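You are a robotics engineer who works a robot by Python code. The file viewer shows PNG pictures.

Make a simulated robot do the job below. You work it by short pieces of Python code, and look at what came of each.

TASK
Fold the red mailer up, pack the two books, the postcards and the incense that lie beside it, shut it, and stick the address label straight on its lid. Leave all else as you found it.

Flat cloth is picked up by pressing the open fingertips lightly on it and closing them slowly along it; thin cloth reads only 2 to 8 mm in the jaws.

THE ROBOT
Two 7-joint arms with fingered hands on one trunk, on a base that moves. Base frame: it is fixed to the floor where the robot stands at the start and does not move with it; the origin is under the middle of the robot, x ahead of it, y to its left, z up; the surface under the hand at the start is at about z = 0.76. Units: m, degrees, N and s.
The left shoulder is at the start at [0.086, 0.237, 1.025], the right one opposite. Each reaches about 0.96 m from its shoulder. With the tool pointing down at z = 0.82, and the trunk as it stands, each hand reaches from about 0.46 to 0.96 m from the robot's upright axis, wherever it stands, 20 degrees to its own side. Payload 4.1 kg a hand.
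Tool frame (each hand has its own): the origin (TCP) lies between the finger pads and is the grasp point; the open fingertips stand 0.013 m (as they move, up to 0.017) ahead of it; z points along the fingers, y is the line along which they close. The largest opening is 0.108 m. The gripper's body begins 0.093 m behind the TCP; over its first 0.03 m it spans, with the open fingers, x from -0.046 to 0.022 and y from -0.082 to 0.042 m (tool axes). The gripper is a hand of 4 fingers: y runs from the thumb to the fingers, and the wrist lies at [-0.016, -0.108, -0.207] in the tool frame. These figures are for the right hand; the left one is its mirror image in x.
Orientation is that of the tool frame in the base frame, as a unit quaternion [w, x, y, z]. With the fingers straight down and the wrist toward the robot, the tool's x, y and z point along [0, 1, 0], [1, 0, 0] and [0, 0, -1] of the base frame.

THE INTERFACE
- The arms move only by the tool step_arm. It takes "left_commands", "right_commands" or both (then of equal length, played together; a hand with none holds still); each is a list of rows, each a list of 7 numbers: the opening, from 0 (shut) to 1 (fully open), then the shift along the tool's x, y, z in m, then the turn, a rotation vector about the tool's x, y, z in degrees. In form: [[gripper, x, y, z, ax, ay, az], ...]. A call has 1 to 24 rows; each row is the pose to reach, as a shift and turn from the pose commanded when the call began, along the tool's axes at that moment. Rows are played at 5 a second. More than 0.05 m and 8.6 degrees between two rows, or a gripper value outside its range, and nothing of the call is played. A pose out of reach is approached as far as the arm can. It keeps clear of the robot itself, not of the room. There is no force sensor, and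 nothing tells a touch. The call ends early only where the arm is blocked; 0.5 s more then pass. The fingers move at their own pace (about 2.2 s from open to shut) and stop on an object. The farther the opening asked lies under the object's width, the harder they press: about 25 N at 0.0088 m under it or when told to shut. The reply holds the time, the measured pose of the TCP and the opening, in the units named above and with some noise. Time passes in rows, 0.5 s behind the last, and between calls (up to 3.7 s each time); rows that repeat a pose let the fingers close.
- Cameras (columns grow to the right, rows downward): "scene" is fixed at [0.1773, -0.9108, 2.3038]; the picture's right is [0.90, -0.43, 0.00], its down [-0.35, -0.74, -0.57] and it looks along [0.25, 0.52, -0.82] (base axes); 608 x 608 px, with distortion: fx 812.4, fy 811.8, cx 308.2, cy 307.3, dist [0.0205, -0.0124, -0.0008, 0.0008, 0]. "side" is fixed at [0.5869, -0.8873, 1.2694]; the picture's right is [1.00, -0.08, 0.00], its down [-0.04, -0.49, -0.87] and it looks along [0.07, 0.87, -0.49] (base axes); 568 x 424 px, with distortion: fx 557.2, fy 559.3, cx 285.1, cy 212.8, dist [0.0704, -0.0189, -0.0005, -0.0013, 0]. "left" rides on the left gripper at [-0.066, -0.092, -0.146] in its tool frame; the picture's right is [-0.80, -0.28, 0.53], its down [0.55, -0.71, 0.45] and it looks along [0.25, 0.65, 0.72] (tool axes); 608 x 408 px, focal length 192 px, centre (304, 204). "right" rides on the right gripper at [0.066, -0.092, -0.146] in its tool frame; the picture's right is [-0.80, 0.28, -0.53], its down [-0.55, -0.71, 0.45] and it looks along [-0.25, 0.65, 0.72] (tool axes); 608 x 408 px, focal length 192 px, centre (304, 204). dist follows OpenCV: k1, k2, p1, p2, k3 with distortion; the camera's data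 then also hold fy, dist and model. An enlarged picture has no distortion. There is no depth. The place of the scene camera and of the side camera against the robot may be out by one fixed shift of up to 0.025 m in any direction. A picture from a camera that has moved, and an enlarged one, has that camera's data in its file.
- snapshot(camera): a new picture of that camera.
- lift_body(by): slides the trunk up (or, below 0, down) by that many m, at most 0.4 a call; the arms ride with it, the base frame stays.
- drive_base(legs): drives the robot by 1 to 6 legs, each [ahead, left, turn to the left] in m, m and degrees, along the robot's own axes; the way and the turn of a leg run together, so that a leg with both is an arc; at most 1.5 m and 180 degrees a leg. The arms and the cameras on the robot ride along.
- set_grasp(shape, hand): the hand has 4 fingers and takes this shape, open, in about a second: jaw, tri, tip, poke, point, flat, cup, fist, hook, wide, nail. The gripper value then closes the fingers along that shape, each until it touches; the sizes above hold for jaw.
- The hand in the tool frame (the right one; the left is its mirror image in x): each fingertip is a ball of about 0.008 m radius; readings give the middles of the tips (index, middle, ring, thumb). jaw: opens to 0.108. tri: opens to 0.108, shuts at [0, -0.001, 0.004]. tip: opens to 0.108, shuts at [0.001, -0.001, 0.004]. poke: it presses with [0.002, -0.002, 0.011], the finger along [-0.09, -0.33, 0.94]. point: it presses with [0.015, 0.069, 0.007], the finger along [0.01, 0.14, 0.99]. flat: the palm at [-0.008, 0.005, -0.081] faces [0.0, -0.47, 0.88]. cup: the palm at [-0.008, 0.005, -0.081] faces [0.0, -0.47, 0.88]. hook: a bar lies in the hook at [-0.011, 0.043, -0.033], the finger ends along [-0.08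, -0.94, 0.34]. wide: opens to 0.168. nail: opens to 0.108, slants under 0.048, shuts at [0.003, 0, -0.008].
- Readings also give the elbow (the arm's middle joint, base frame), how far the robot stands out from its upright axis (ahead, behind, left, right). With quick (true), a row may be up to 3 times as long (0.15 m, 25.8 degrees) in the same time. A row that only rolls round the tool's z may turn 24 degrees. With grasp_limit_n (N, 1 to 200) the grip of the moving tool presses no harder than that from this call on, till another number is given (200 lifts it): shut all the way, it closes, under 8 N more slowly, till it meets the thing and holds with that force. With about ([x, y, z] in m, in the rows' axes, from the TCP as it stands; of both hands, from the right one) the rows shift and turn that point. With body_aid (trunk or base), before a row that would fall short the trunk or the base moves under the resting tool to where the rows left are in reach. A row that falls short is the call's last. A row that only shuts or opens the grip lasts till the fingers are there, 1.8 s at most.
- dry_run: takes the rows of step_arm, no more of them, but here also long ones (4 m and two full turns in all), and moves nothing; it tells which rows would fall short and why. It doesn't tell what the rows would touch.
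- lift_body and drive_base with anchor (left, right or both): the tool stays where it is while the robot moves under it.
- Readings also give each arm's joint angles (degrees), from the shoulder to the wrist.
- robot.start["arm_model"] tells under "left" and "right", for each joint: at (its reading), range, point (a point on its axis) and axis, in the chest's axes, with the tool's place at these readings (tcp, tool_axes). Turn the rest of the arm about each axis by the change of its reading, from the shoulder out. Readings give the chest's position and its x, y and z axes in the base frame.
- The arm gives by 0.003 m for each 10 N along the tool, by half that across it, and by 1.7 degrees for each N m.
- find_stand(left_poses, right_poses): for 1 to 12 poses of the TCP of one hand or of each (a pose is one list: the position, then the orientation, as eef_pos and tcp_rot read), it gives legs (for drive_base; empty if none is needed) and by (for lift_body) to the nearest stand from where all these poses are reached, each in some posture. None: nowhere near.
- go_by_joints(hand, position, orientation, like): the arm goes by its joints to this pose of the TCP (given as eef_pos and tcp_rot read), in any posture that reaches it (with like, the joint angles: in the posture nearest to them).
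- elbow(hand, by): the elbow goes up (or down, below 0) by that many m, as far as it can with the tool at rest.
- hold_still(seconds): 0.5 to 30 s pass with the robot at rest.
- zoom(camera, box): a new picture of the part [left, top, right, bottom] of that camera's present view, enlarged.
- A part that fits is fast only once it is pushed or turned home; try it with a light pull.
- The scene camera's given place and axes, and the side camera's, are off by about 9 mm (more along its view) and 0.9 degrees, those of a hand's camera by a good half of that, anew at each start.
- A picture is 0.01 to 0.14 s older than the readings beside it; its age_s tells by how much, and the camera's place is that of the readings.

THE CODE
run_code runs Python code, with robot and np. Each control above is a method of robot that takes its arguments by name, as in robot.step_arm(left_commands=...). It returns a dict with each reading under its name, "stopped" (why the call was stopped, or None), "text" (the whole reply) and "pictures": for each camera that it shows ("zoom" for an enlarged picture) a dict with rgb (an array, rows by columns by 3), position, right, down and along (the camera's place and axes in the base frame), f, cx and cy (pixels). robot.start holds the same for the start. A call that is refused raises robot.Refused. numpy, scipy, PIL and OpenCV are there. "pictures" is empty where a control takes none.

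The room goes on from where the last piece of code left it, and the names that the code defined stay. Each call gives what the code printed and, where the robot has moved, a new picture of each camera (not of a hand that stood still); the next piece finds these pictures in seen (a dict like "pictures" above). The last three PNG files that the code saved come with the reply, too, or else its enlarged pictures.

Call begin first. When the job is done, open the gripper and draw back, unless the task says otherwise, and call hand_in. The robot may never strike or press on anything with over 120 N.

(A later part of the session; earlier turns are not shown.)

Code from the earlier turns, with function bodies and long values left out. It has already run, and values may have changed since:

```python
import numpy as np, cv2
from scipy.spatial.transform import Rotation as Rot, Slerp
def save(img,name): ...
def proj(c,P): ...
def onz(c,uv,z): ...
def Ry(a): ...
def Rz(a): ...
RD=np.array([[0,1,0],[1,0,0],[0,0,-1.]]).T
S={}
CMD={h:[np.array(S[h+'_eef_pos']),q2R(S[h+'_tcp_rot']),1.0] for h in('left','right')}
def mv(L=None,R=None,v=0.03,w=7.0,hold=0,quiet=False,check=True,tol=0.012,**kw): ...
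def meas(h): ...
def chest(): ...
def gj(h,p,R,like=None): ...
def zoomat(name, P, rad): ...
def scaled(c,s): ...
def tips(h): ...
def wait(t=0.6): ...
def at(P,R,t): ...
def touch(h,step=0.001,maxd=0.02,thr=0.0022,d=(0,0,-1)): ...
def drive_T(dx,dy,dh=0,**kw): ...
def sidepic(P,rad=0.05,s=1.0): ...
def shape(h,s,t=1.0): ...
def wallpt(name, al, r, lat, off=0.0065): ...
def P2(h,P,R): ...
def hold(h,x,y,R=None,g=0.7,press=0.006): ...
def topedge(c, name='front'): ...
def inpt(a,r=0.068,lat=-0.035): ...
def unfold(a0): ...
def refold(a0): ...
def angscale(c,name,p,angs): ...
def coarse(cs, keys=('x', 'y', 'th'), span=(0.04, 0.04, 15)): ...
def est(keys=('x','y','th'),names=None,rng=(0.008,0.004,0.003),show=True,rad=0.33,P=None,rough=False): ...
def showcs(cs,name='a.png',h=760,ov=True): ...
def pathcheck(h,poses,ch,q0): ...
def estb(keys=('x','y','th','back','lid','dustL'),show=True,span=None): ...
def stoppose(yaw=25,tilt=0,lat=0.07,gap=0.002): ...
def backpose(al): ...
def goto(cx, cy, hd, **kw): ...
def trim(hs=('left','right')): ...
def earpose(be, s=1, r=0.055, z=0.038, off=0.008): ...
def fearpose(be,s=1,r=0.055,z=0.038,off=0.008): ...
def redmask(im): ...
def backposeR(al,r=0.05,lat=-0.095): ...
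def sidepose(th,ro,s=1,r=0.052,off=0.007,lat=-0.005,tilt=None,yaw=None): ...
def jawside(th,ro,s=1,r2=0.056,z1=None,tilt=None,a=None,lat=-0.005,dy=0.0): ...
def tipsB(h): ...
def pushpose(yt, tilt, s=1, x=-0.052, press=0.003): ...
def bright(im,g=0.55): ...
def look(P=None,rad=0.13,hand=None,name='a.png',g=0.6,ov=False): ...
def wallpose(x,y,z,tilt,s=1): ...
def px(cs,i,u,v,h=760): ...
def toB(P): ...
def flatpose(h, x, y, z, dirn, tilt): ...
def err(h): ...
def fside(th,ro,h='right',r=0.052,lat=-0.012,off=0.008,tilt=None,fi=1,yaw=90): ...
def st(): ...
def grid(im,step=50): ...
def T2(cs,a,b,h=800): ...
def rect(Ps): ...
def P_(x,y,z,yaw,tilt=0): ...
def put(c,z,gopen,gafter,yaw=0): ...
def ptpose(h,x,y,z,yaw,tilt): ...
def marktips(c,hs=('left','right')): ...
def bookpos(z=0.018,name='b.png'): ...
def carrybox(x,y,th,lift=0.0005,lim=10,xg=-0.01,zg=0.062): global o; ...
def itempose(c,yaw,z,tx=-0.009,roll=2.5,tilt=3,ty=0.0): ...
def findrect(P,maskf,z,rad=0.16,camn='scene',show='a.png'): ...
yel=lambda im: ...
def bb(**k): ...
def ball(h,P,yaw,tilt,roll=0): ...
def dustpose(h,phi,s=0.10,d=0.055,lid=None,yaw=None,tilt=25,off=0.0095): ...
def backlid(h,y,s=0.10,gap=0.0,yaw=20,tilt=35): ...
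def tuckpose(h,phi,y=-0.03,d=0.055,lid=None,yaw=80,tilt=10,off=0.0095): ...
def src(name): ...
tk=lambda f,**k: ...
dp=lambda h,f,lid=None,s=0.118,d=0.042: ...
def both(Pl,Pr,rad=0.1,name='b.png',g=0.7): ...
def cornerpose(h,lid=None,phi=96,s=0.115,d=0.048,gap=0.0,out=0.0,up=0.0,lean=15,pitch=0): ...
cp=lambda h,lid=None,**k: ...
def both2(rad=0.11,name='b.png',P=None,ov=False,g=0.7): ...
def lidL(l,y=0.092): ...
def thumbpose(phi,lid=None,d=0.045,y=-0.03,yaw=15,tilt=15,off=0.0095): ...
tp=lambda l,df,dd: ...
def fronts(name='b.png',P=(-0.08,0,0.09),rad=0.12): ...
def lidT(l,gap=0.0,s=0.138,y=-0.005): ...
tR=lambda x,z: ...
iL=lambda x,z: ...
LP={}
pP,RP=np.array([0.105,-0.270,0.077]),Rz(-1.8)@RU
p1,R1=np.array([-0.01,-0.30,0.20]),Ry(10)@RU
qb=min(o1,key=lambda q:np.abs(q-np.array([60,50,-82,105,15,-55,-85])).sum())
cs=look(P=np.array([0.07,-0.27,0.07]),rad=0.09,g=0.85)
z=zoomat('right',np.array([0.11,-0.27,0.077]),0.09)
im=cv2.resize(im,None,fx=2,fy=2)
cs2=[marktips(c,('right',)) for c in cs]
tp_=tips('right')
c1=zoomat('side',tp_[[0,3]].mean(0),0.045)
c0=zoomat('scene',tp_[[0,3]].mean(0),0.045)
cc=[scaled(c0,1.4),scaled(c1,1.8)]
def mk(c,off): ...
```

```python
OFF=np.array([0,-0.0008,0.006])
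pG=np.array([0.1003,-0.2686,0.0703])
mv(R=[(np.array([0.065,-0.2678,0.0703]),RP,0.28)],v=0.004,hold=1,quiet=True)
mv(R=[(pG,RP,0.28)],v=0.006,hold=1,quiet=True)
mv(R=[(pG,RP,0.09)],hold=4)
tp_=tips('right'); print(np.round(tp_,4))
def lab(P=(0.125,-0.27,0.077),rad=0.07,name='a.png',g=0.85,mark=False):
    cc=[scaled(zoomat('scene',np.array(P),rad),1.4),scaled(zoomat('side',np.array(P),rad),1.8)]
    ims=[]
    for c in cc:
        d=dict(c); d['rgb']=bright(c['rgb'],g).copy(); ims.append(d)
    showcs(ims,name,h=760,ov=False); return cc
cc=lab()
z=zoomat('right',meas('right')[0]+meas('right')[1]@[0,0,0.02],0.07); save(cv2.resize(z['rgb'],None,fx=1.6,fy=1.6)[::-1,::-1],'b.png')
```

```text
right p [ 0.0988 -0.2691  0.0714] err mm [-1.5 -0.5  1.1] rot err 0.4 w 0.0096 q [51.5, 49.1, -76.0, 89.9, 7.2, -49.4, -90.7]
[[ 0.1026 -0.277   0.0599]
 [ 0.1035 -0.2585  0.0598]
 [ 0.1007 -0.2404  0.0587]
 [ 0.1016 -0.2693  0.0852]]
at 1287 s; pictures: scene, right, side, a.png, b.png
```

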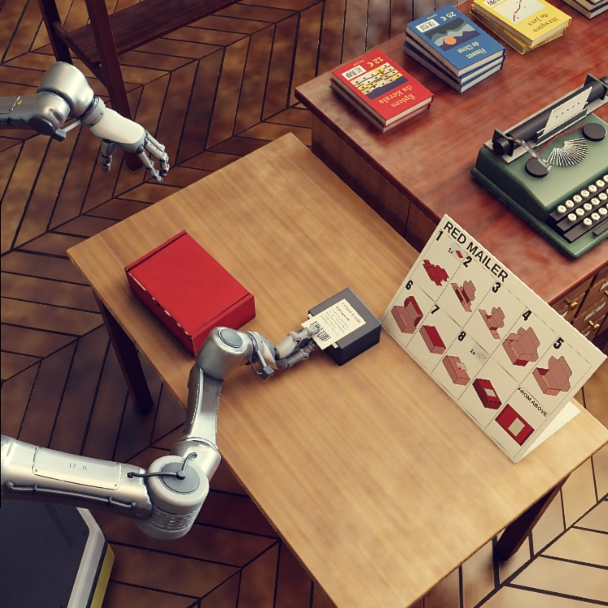

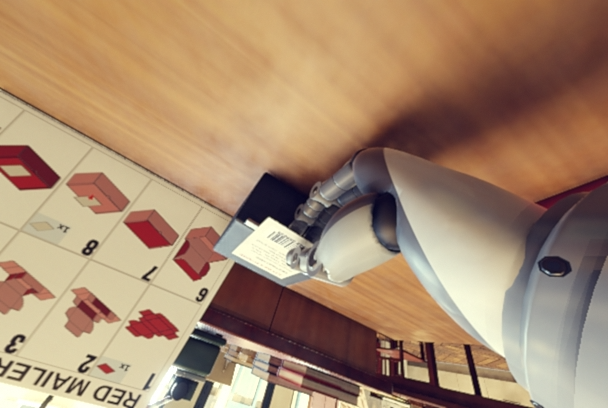

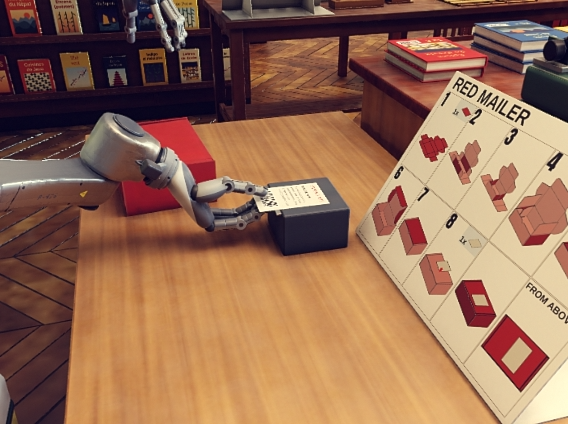

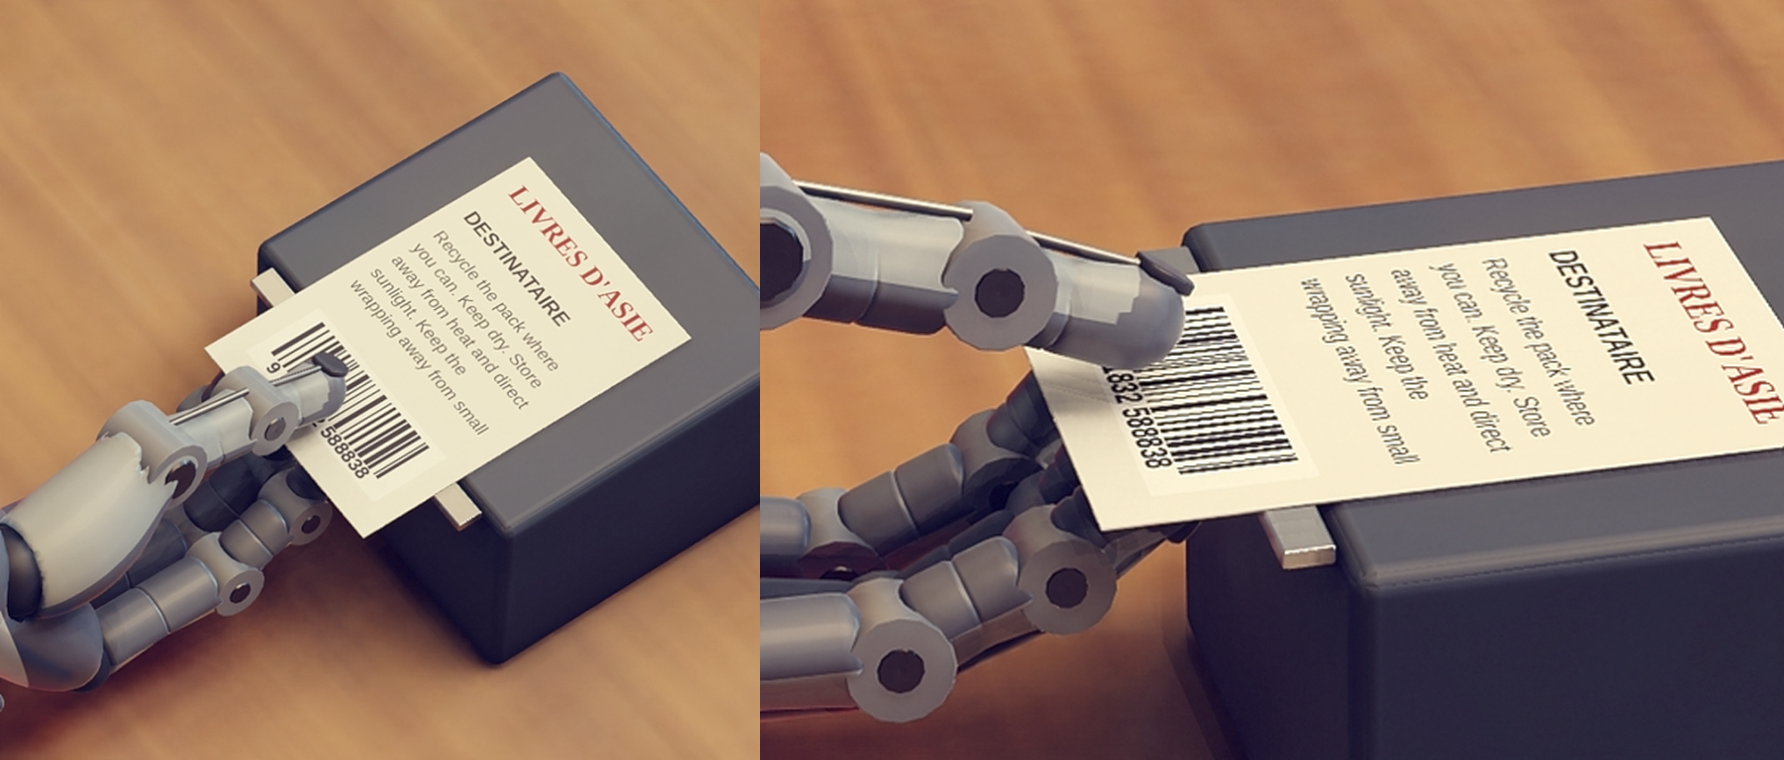

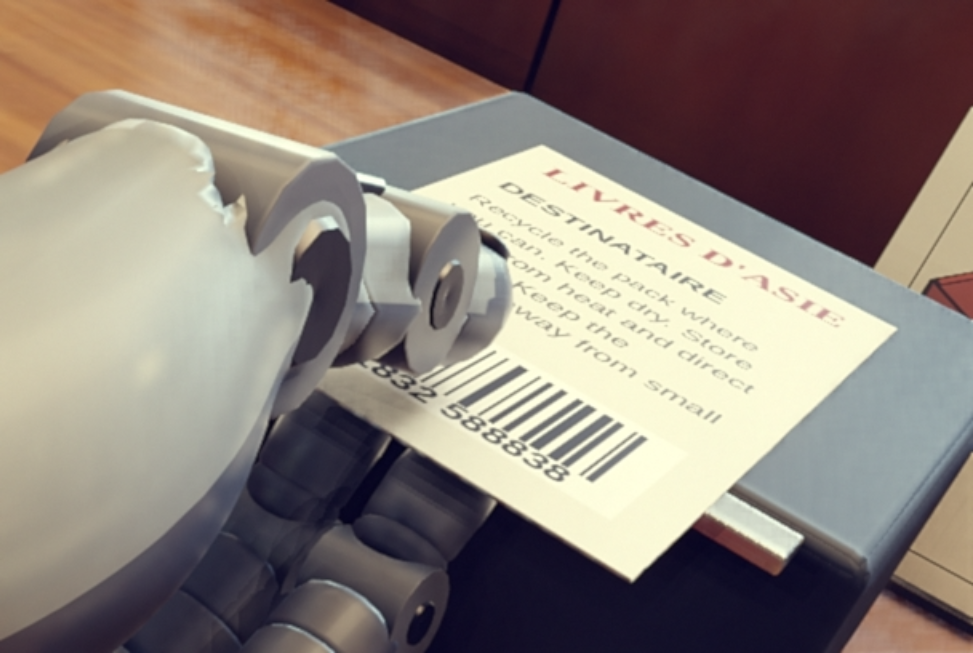

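```python
pG2=pG+[0.001,0,-0.001]
mv(R=[(pG2,RP,0.09)],hold=1,quiet=True)
mv(R=[(pG2,RP,0.0)],hold=6,grasp_limit_n=15)
print(np.round(tips('right'),4),S['right_fingertips'])
cc=lab()
z=zoomat('right',meas('right')[0]+meas('right')[1]@[0,0,0.02],0.07); save(cv2.resize(z['rgb'],None,fx=1.6,fy=1.6)[::-1,::-1],'b.png')
```

```text
right p [ 0.1007 -0.2671  0.0696] err mm [-0.6  1.5  0.3] rot err 0.3 w 0.0002 q [51.6, 48.9, -76.1, 89.4, 7.2, -49.2, -90.8]
[[ 0.103  -0.2762  0.0649]
 [ 0.1043 -0.2583  0.0646]
 [ 0.1023 -0.2406  0.0655]
 [ 0.104  -0.2688  0.0773]] [[0.0091, 0.0047, 0.0025], [-0.0089, 0.005, 0.0033], [-0.0265, 0.0041, 0.0008], [0.0016, -0.0077, 0.0033]]
at 1289 s; pictures: scene, right, side, a.png, b.png
```

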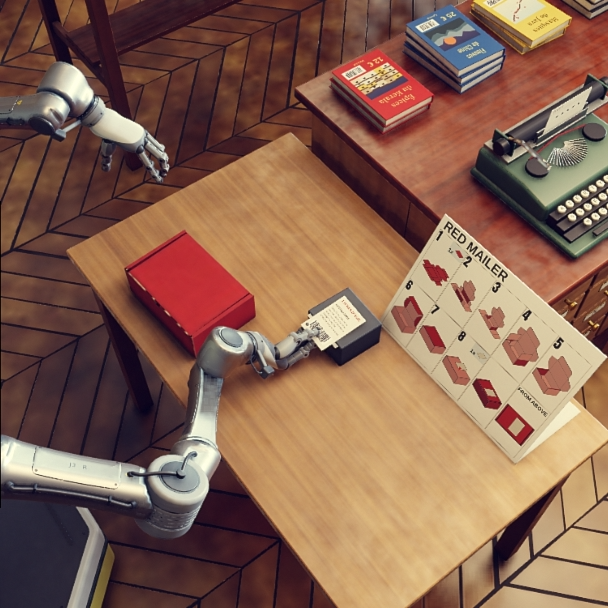

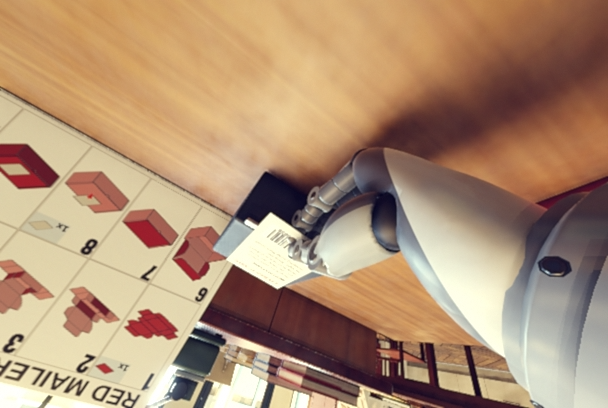

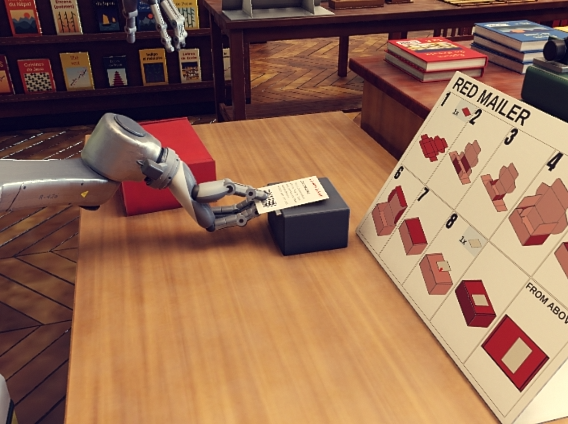

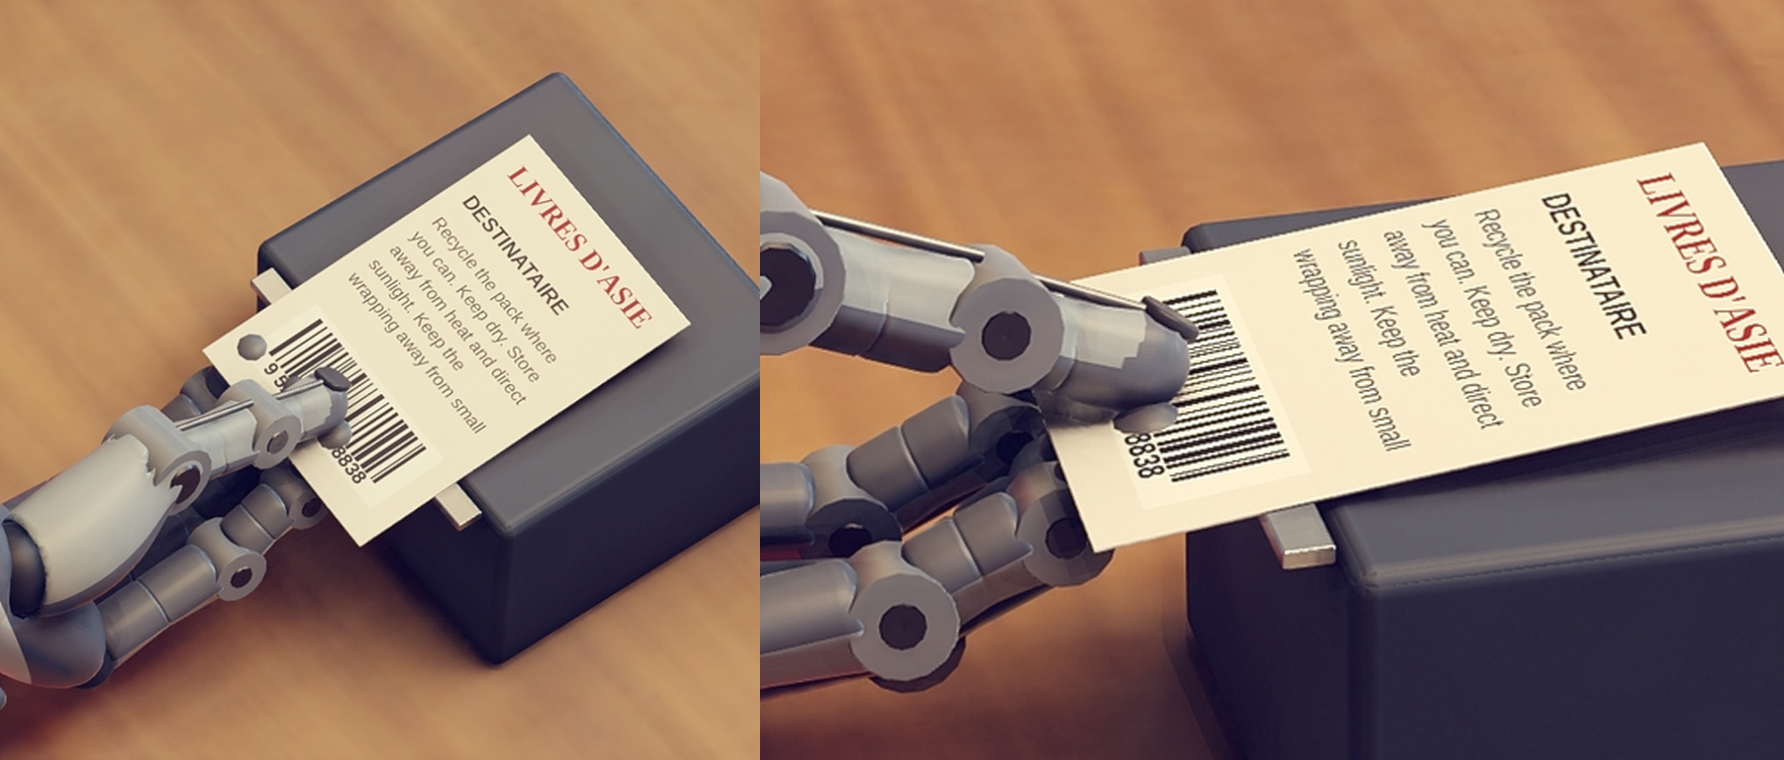

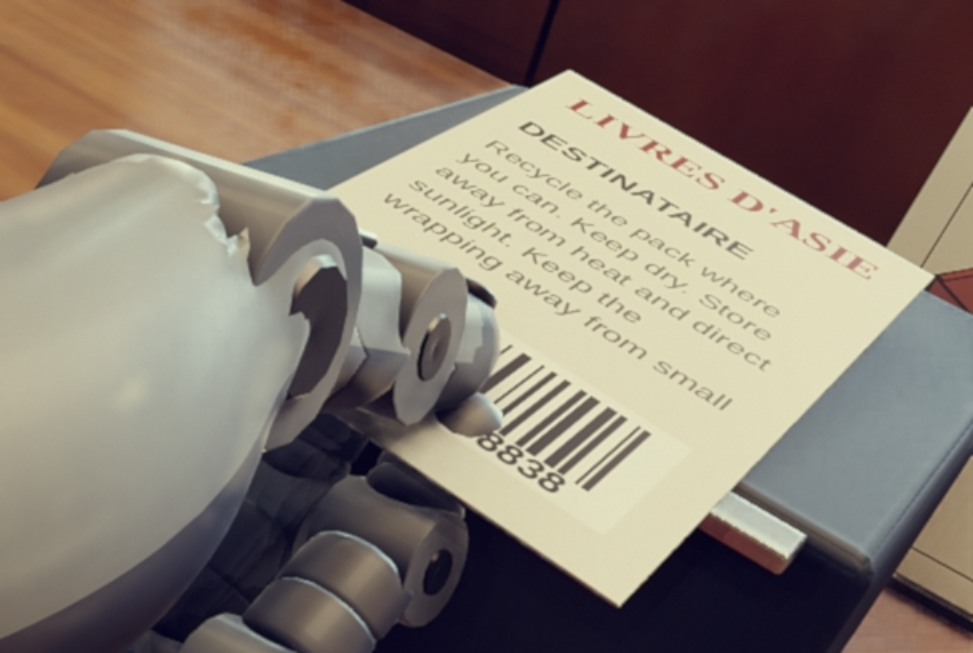

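```python
mv(R=[(pG2+[-0.002,0,0.012],RP,0.0)],v=0.003,quiet=True)
mv(R=[(pG2+[-0.02,0,0.06],RP,0.0)],v=0.01,hold=3)
cc=lab(P=(0.125,-0.27,0.135),rad=0.08)
z=zoomat('right',meas('right')[0]+meas('right')[1]@[0,0,0.03],0.08); save(cv2.resize(z['rgb'],None,fx=1.6,fy=1.6)[::-1,::-1],'b.png')
```

```text
right p [ 0.08   -0.2686  0.1294] err mm [-1.3 -0.   0.1] rot err 0.4 w 0.0 q [54.8, 54.9, -75.5, 100.7, 12.3, -55.5, -92.0]
at 1293 s; pictures: scene, right, side, a.png, b.png
```

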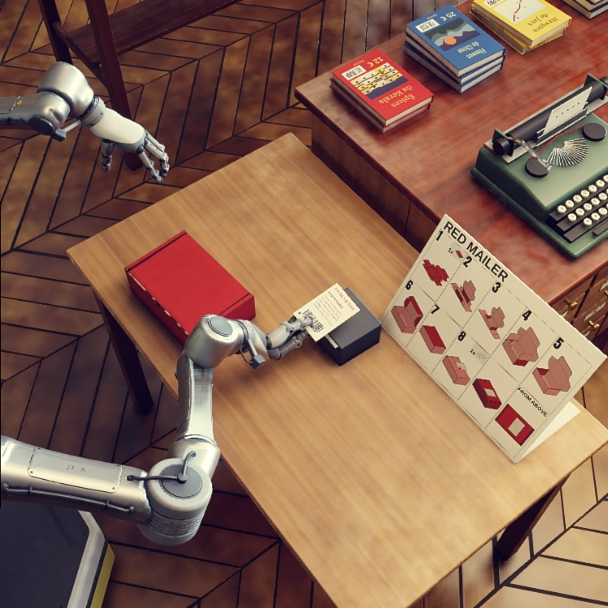

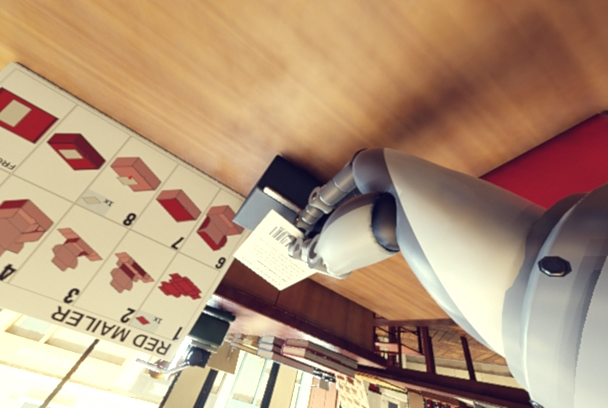

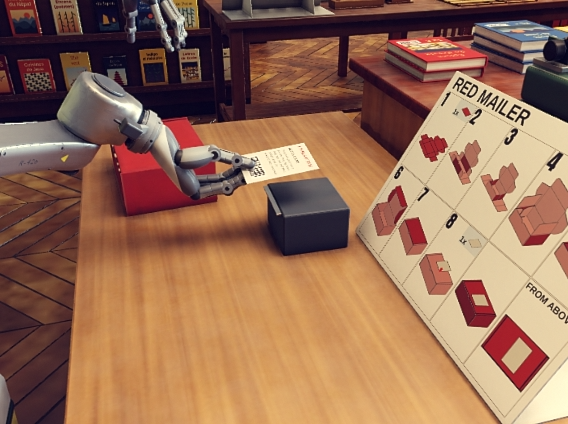

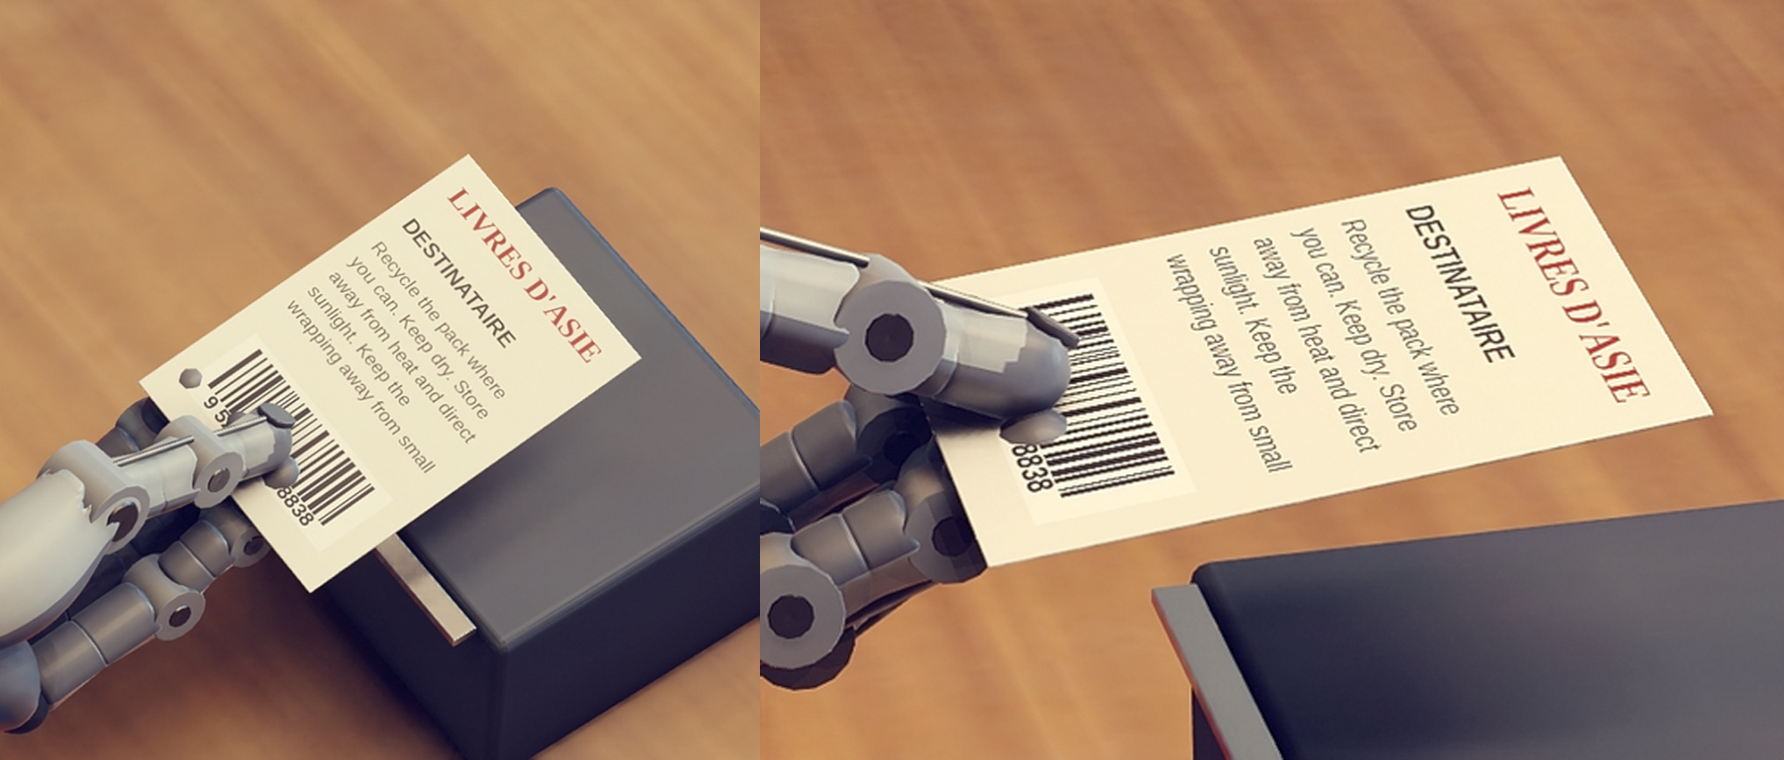

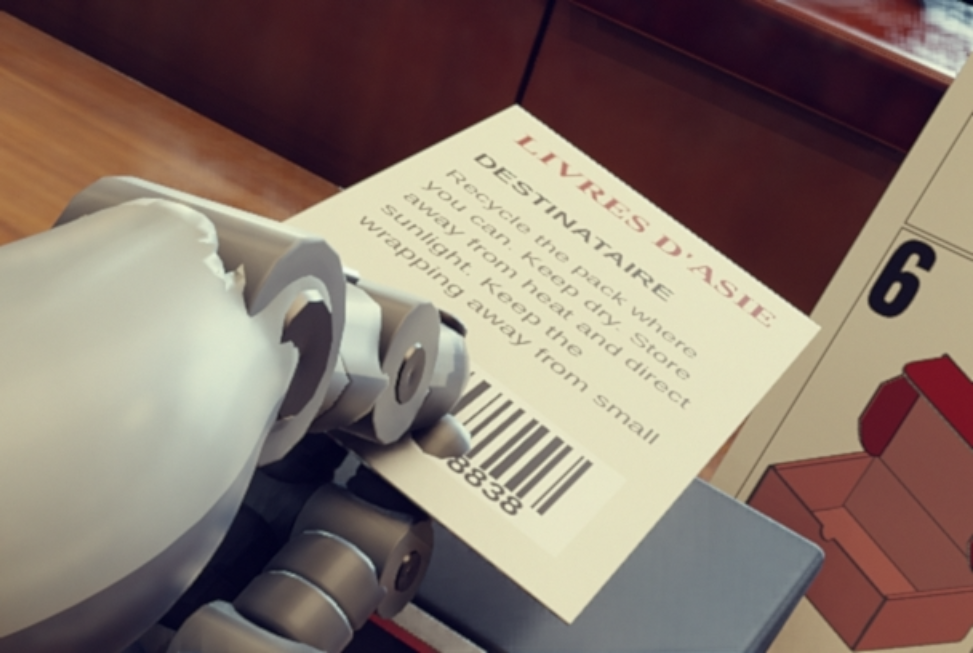

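```python
from scipy.optimize import least_squares
LC={'FL':np.array([-0.057,0.038,0]),'BL':np.array([0.057,0.038,0]),'BR':np.array([0.057,-0.038,0]),'FR':np.array([-0.057,-0.038,0])}
def labfit(cc,o0,o1,x0):
    obs=[(px(cc,0,*uv,760),k) for k,uv in o0.items()]+[(px(cc,1,*uv,760),k) for k,uv in o1.items()]
    def res(x):
        R=Rot.from_euler('ZYX',x[3:],degrees=True).as_matrix()
        return np.concatenate([(proj(c,x[:3]+R@LC[k])-uv)*((x[:3]-c['position'])@c['along'])/c['f']*1000 for (c,uv),k in obs])
    r=least_squares(res,x0,x_scale=[1e-3]*3+[1]*3); print('label',np.round(r.x,4),'rms mm %.2f'%np.sqrt(np.mean(r.fun**2)))
    return r.x[:3],Rot.from_euler('ZYX',r.x[3:],degrees=True).as_matrix()
pl_,Rl_=labfit(cc,{'FL':(139,381),'BL':(468,154),'BR':(641,357),'FR':(313,592)},{'BL':(1560,156),'BR':(1713,414),'FR':(988,567)},[0.13,-0.27,0.14,0,-6,0])
def meanpose(h,n=3):
    P=[];Q=[]
    for i in range(n): wait(0.5); P.append(meas(h)[0]); Q.append(meas(h)[1])
    return np.mean(P,0),Rot.from_matrix(np.array(Q)).mean().as_matrix()
pt,Rt=meanpose('right'); CMD['right'][0]=pt; CMD['right'][1]=Rt
HL=(Rt.T@(pl_-OFF-pt),Rt.T@Rl_); print('label in tool',np.round(HL[0],4),np.round(HL[1].T,3).tolist())
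cb=lab(P=bp(0,0,0.083),rad=0.15,g=0.6)
```

```text
label [ 0.127  -0.2718  0.1403  0.2788 -5.1044  9.9147] rms mm 0.19
label in tool [ 0.001  -0.0049  0.047 ] [[-0.034, -0.085, 0.996], [-0.985, -0.167, -0.048], [0.17, -0.982, -0.078]]
at 1295 s; pictures: scene, side, a.png
```

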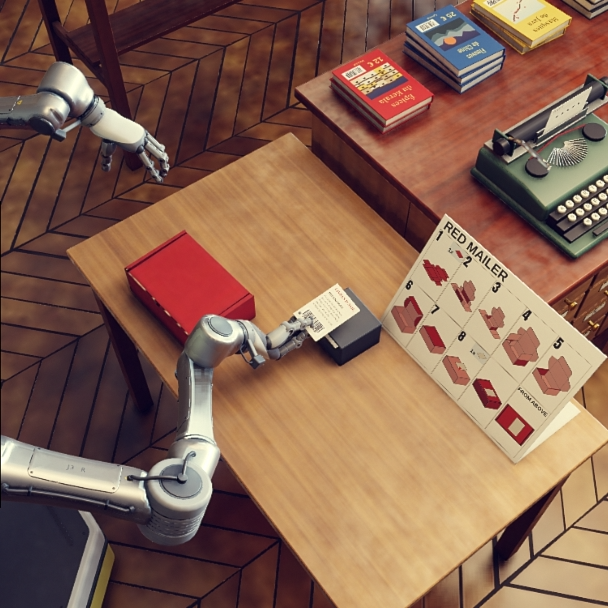

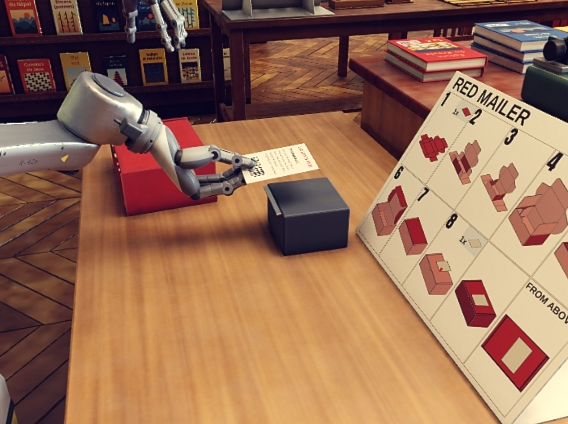

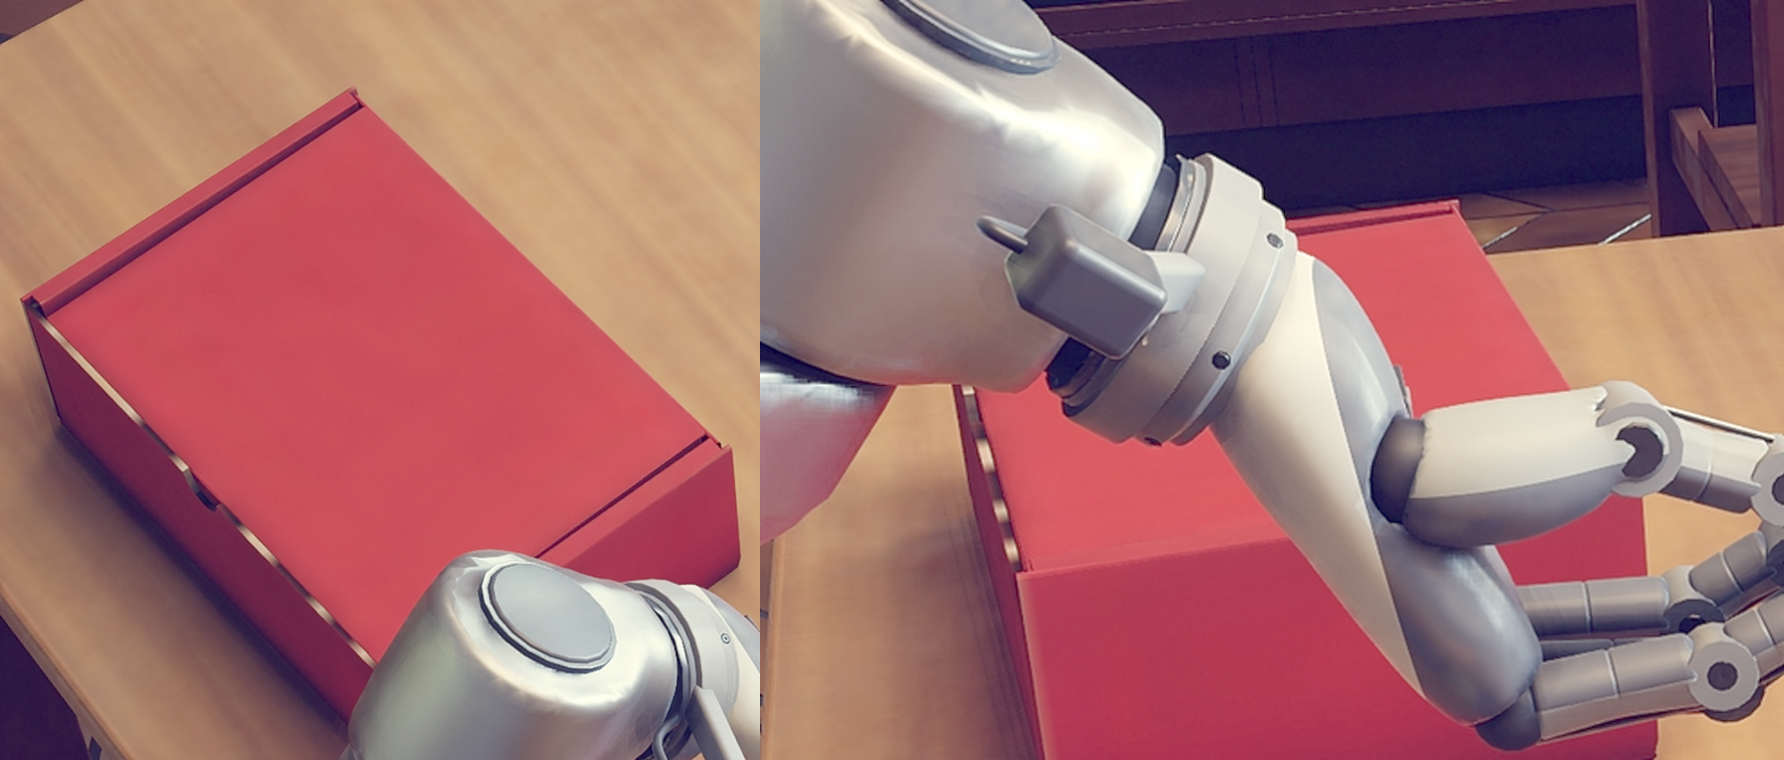

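```python
Pc=[onz(*px(cb,0,u,v,760),0.0865) for u,v in ((21,298),(352,88),(733,448))]
print(np.round(Pc,4)); e1=Pc[1]-Pc[0]; e2=Pc[1]-Pc[2]; print(np.linalg.norm(e1),np.degrees(np.arctan2(e1[1],e1[0])),np.linalg.norm(e2),np.degrees(np.arctan2(e2[1],e2[0]))-90,(Pc[0]+Pc[2])/2)
cs=[sceneview(0.25,bp(0.0,0,0.08))]
edgefit(cs,['x','y','th'],None,rng=(0.004,0.003,0.002))
ZL=0.0838
def labpose(th,up=0.0,cx=0.001,cy=0.0):
    Rl=bR(Ry(th)); rear=bp(cx+0.057,cy,ZL+up); pl=rear-Rl@np.array([0.057,0,0])
    R=Rl@HL[1].T; return (pl-OFF-R@HL[0],R,0.0)
PR=[(np.array([0.03,-0.26,0.2]),Ry(8)@RP,0.0),(labpose(16,0.07)[0]+[0.02,-0.1,0],Rz(-2)@labpose(16)[1],0.0),labpose(22,0.04),labpose(22,0.0)]
print(pathcheck('right',PR,chest(),S['right_joint angles']),np.round(PR[-1][0],4))
save(bookpos(0.084) if False else overlay(scaled(cs[0],1.3),names=['lid','spineL','spineR']),'a.png')
```

```text
[[-0.1319  0.1125  0.0865]
 [ 0.0318  0.1251  0.0865]
 [ 0.0528 -0.1179  0.0865]]
0.16412067913859843 4.404125977051539 0.2438958753712054 4.933691050565017 [-0.0395 -0.0027  0.0865]
{'x': -0.04, 'y': -0.0042, 'th': 4.6} 156 med 0.10 mm
([27, 19, 27, 29], array([  91.,   30., -102.,  114.,   55.,  -77.,  -76.])) [-0.0792 -0.0041  0.1157]
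at 1295 s; pictures: a.png
```

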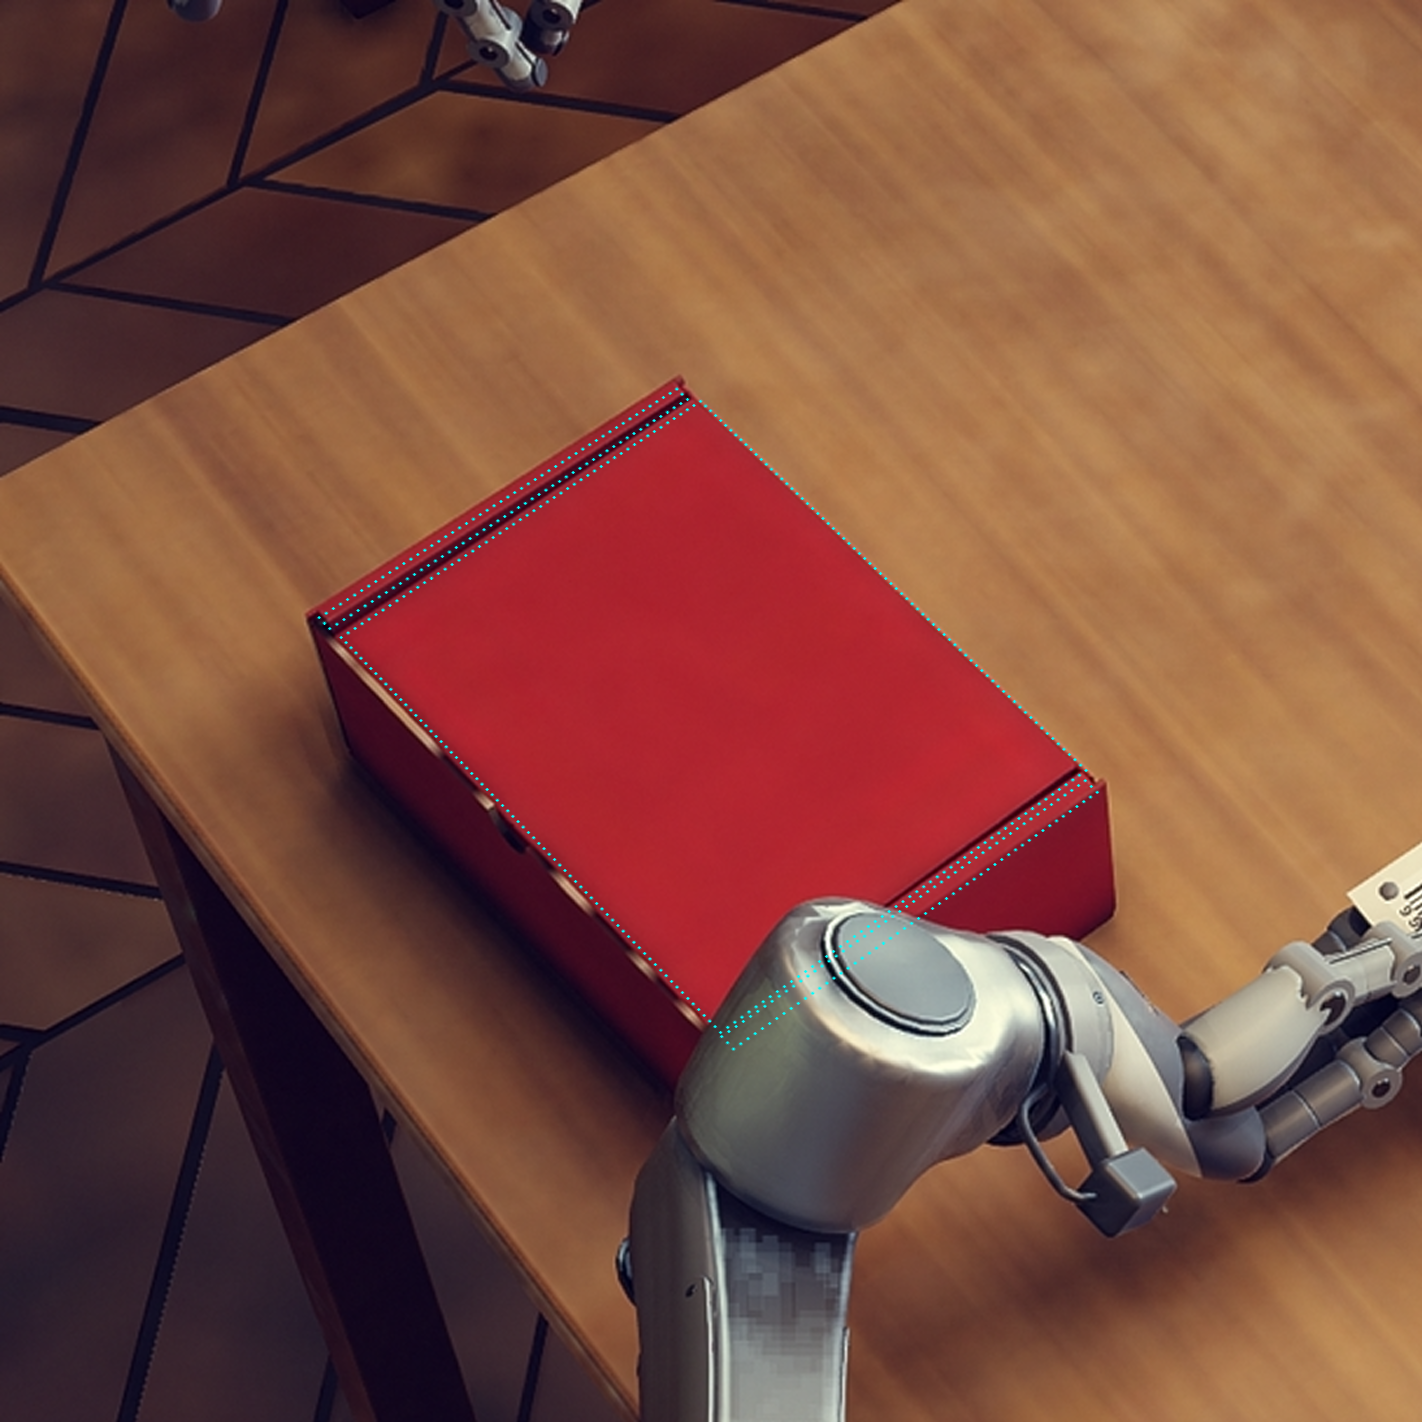

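```python
B.update(x=-0.0398,y=-0.0035,th=4.65)
PR=[(np.array([0.04,-0.26,0.2]),Ry(8)@RP,0.0),(labpose(16,0.07)[0]+[0.05,-0.1,0],Rz(-2)@labpose(16)[1],0.0),labpose(22,0.05),labpose(22,0.025)]
mv(R=PR,v=0.015,w=4,hold=3)
cc=lab(P=bp(0,0,0.10),rad=0.15,g=0.75)
```

```text
right p [-0.0779 -0.0046  0.1394] err mm [ 1.  -1.2 -1.3] rot err 0.3 w 0.0001 q [75.2, 29.4, -81.8, 115.2, 48.8, -95.4, -87.7]
at 1303 s; pictures: scene, right, side, a.png
```

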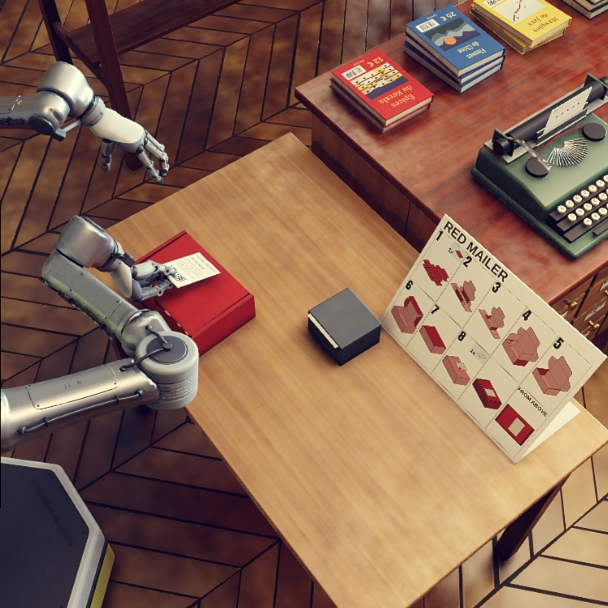

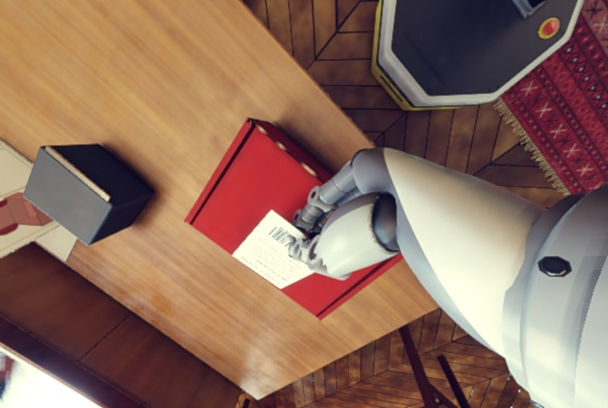

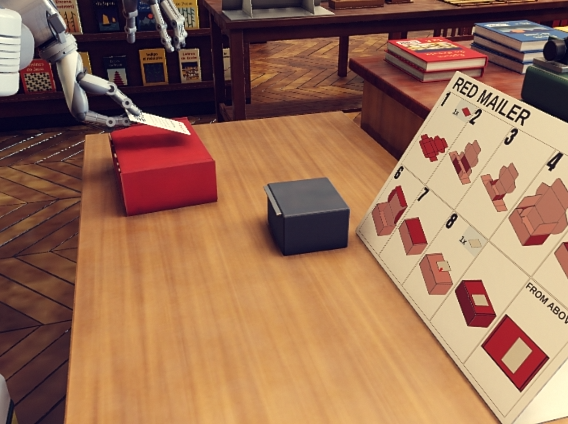

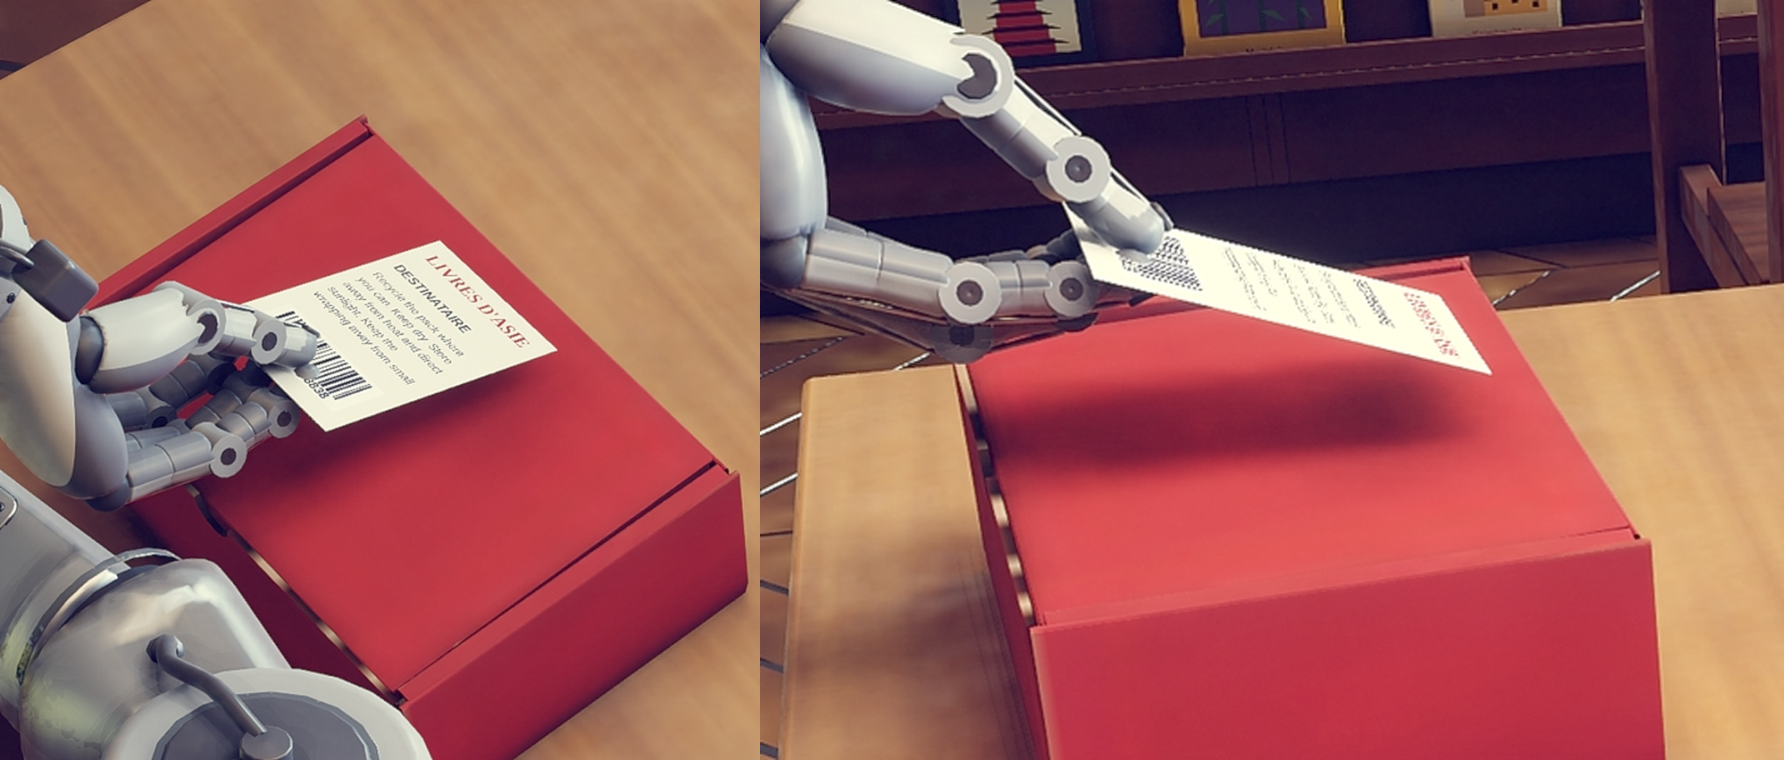

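```python
pl_,Rl_=labfit(cc,{'BL':(439,240),'BR':(557,350),'FR':(326,432)},{'BL':(1438,295),'BR':(1492,375),'FR':(1094,279)},[-0.03,0,0.13,4,22,0])
for k in LC: print(k,np.round(toB(pl_+Rl_@LC[k]),4))
print('angles in box frame',np.round(Rot.from_matrix(bR(np.eye(3)).T@Rl_).as_euler('ZYX',degrees=True),2))
for nm,a,b in (('BL',(364,115),(1467,256)),('BR',(739,474),(1651,541)),('FR',(403,709),(1031,628))):
    P,r=T2(cc,a,b,760); print('box',nm,np.round(toB(P),4),r)
for nm,a,b in (('lidBR',(712,461),(1630,527)),):
    P,r=T2(cc,a,b,760); print('box',nm,np.round(toB(P),4),r)
print('tips in camera frame',np.round(toB(tips('right')+OFF),4))
```

```text
label [-0.0349 -0.005   0.1284  4.2025 21.626  -1.7451] rms mm 0.09
FL [-0.0484  0.0365  0.1484]
BL [0.0576 0.0357 0.1064]
BR [ 0.0578 -0.0403  0.1085]
FR [-0.0481 -0.0394  0.1505]
angles in box frame [-0.45 21.63 -1.75]
box BL [0.0827 0.1224 0.0865] [0.0001, 0.0001]
box BR [ 0.0827 -0.1211  0.0863] [0.0001, 0.0001]
box FR [-0.0826 -0.1208  0.0873] [0.0, 0.0]
box lidBR [ 0.0794 -0.1088  0.0857] [0.0005, 0.0005]
tips in camera frame [[-0.0371 -0.0085  0.1399]
 [-0.0377  0.011   0.1392]
 [-0.04    0.0263  0.1383]
 [-0.0339  0.001   0.1499]]
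at 1303 s; pictures: none, as the robot has not moved
```

```python
B['y']+=0.0007
pt,Rt=meanpose('right'); CMD['right'][0]=pt; CMD['right'][1]=Rt
HL=(Rt.T@(pl_-OFF-pt),Rt.T@Rl_); ZL=0.0858
shape('left','point')
PL0=np.array([-0.0149,0.0666,0.0]); RF=bR(Rz(-82)@Ry(-5)@RD)
def fing(x,y,z): return (bp(x,y,z)-OFF-RF@PL0,RF,1.0)
mv(L=[fing(0.06,0.10,0.19),fing(0.056,0.0,0.14),fing(0.055,0.0,0.115)],R=[labpose(22,0.02),labpose(22,0.004)],v=0.015,hold=3)
trim(['left'])
cc=lab(P=bp(0.0,0,0.10),rad=0.11,g=0.7)
print(np.round(toB(tips('left')[0]+OFF),4))
```

```text
left point None 0.0 [[-0.0154, 0.0678, -0.0004], [0.0107, -0.0067, -0.0611], [0.027, -0.0109, -0.0683], [-0.0109, 0.0339, -0.0294]]
  left p [0.0154 0.0697 0.1022] err mm [ 0.3 -0.7 -1. ] rot err 0.3 w 0.0 q [59.0, 35.6, -45.4, 81.9, 86.1, -64.9, -32.9]
  right p [-0.0778 -0.0025  0.1234] err mm [-0.3 -0.1  0.9] rot err 0.3 w 0.0 q [73.7, 29.2, -82.2, 114.4, 47.6, -93.2, -87.5]
[ 0.0551 -0.0019  0.1147]
at 1312 s; pictures: scene, right, left, side, a.png
```

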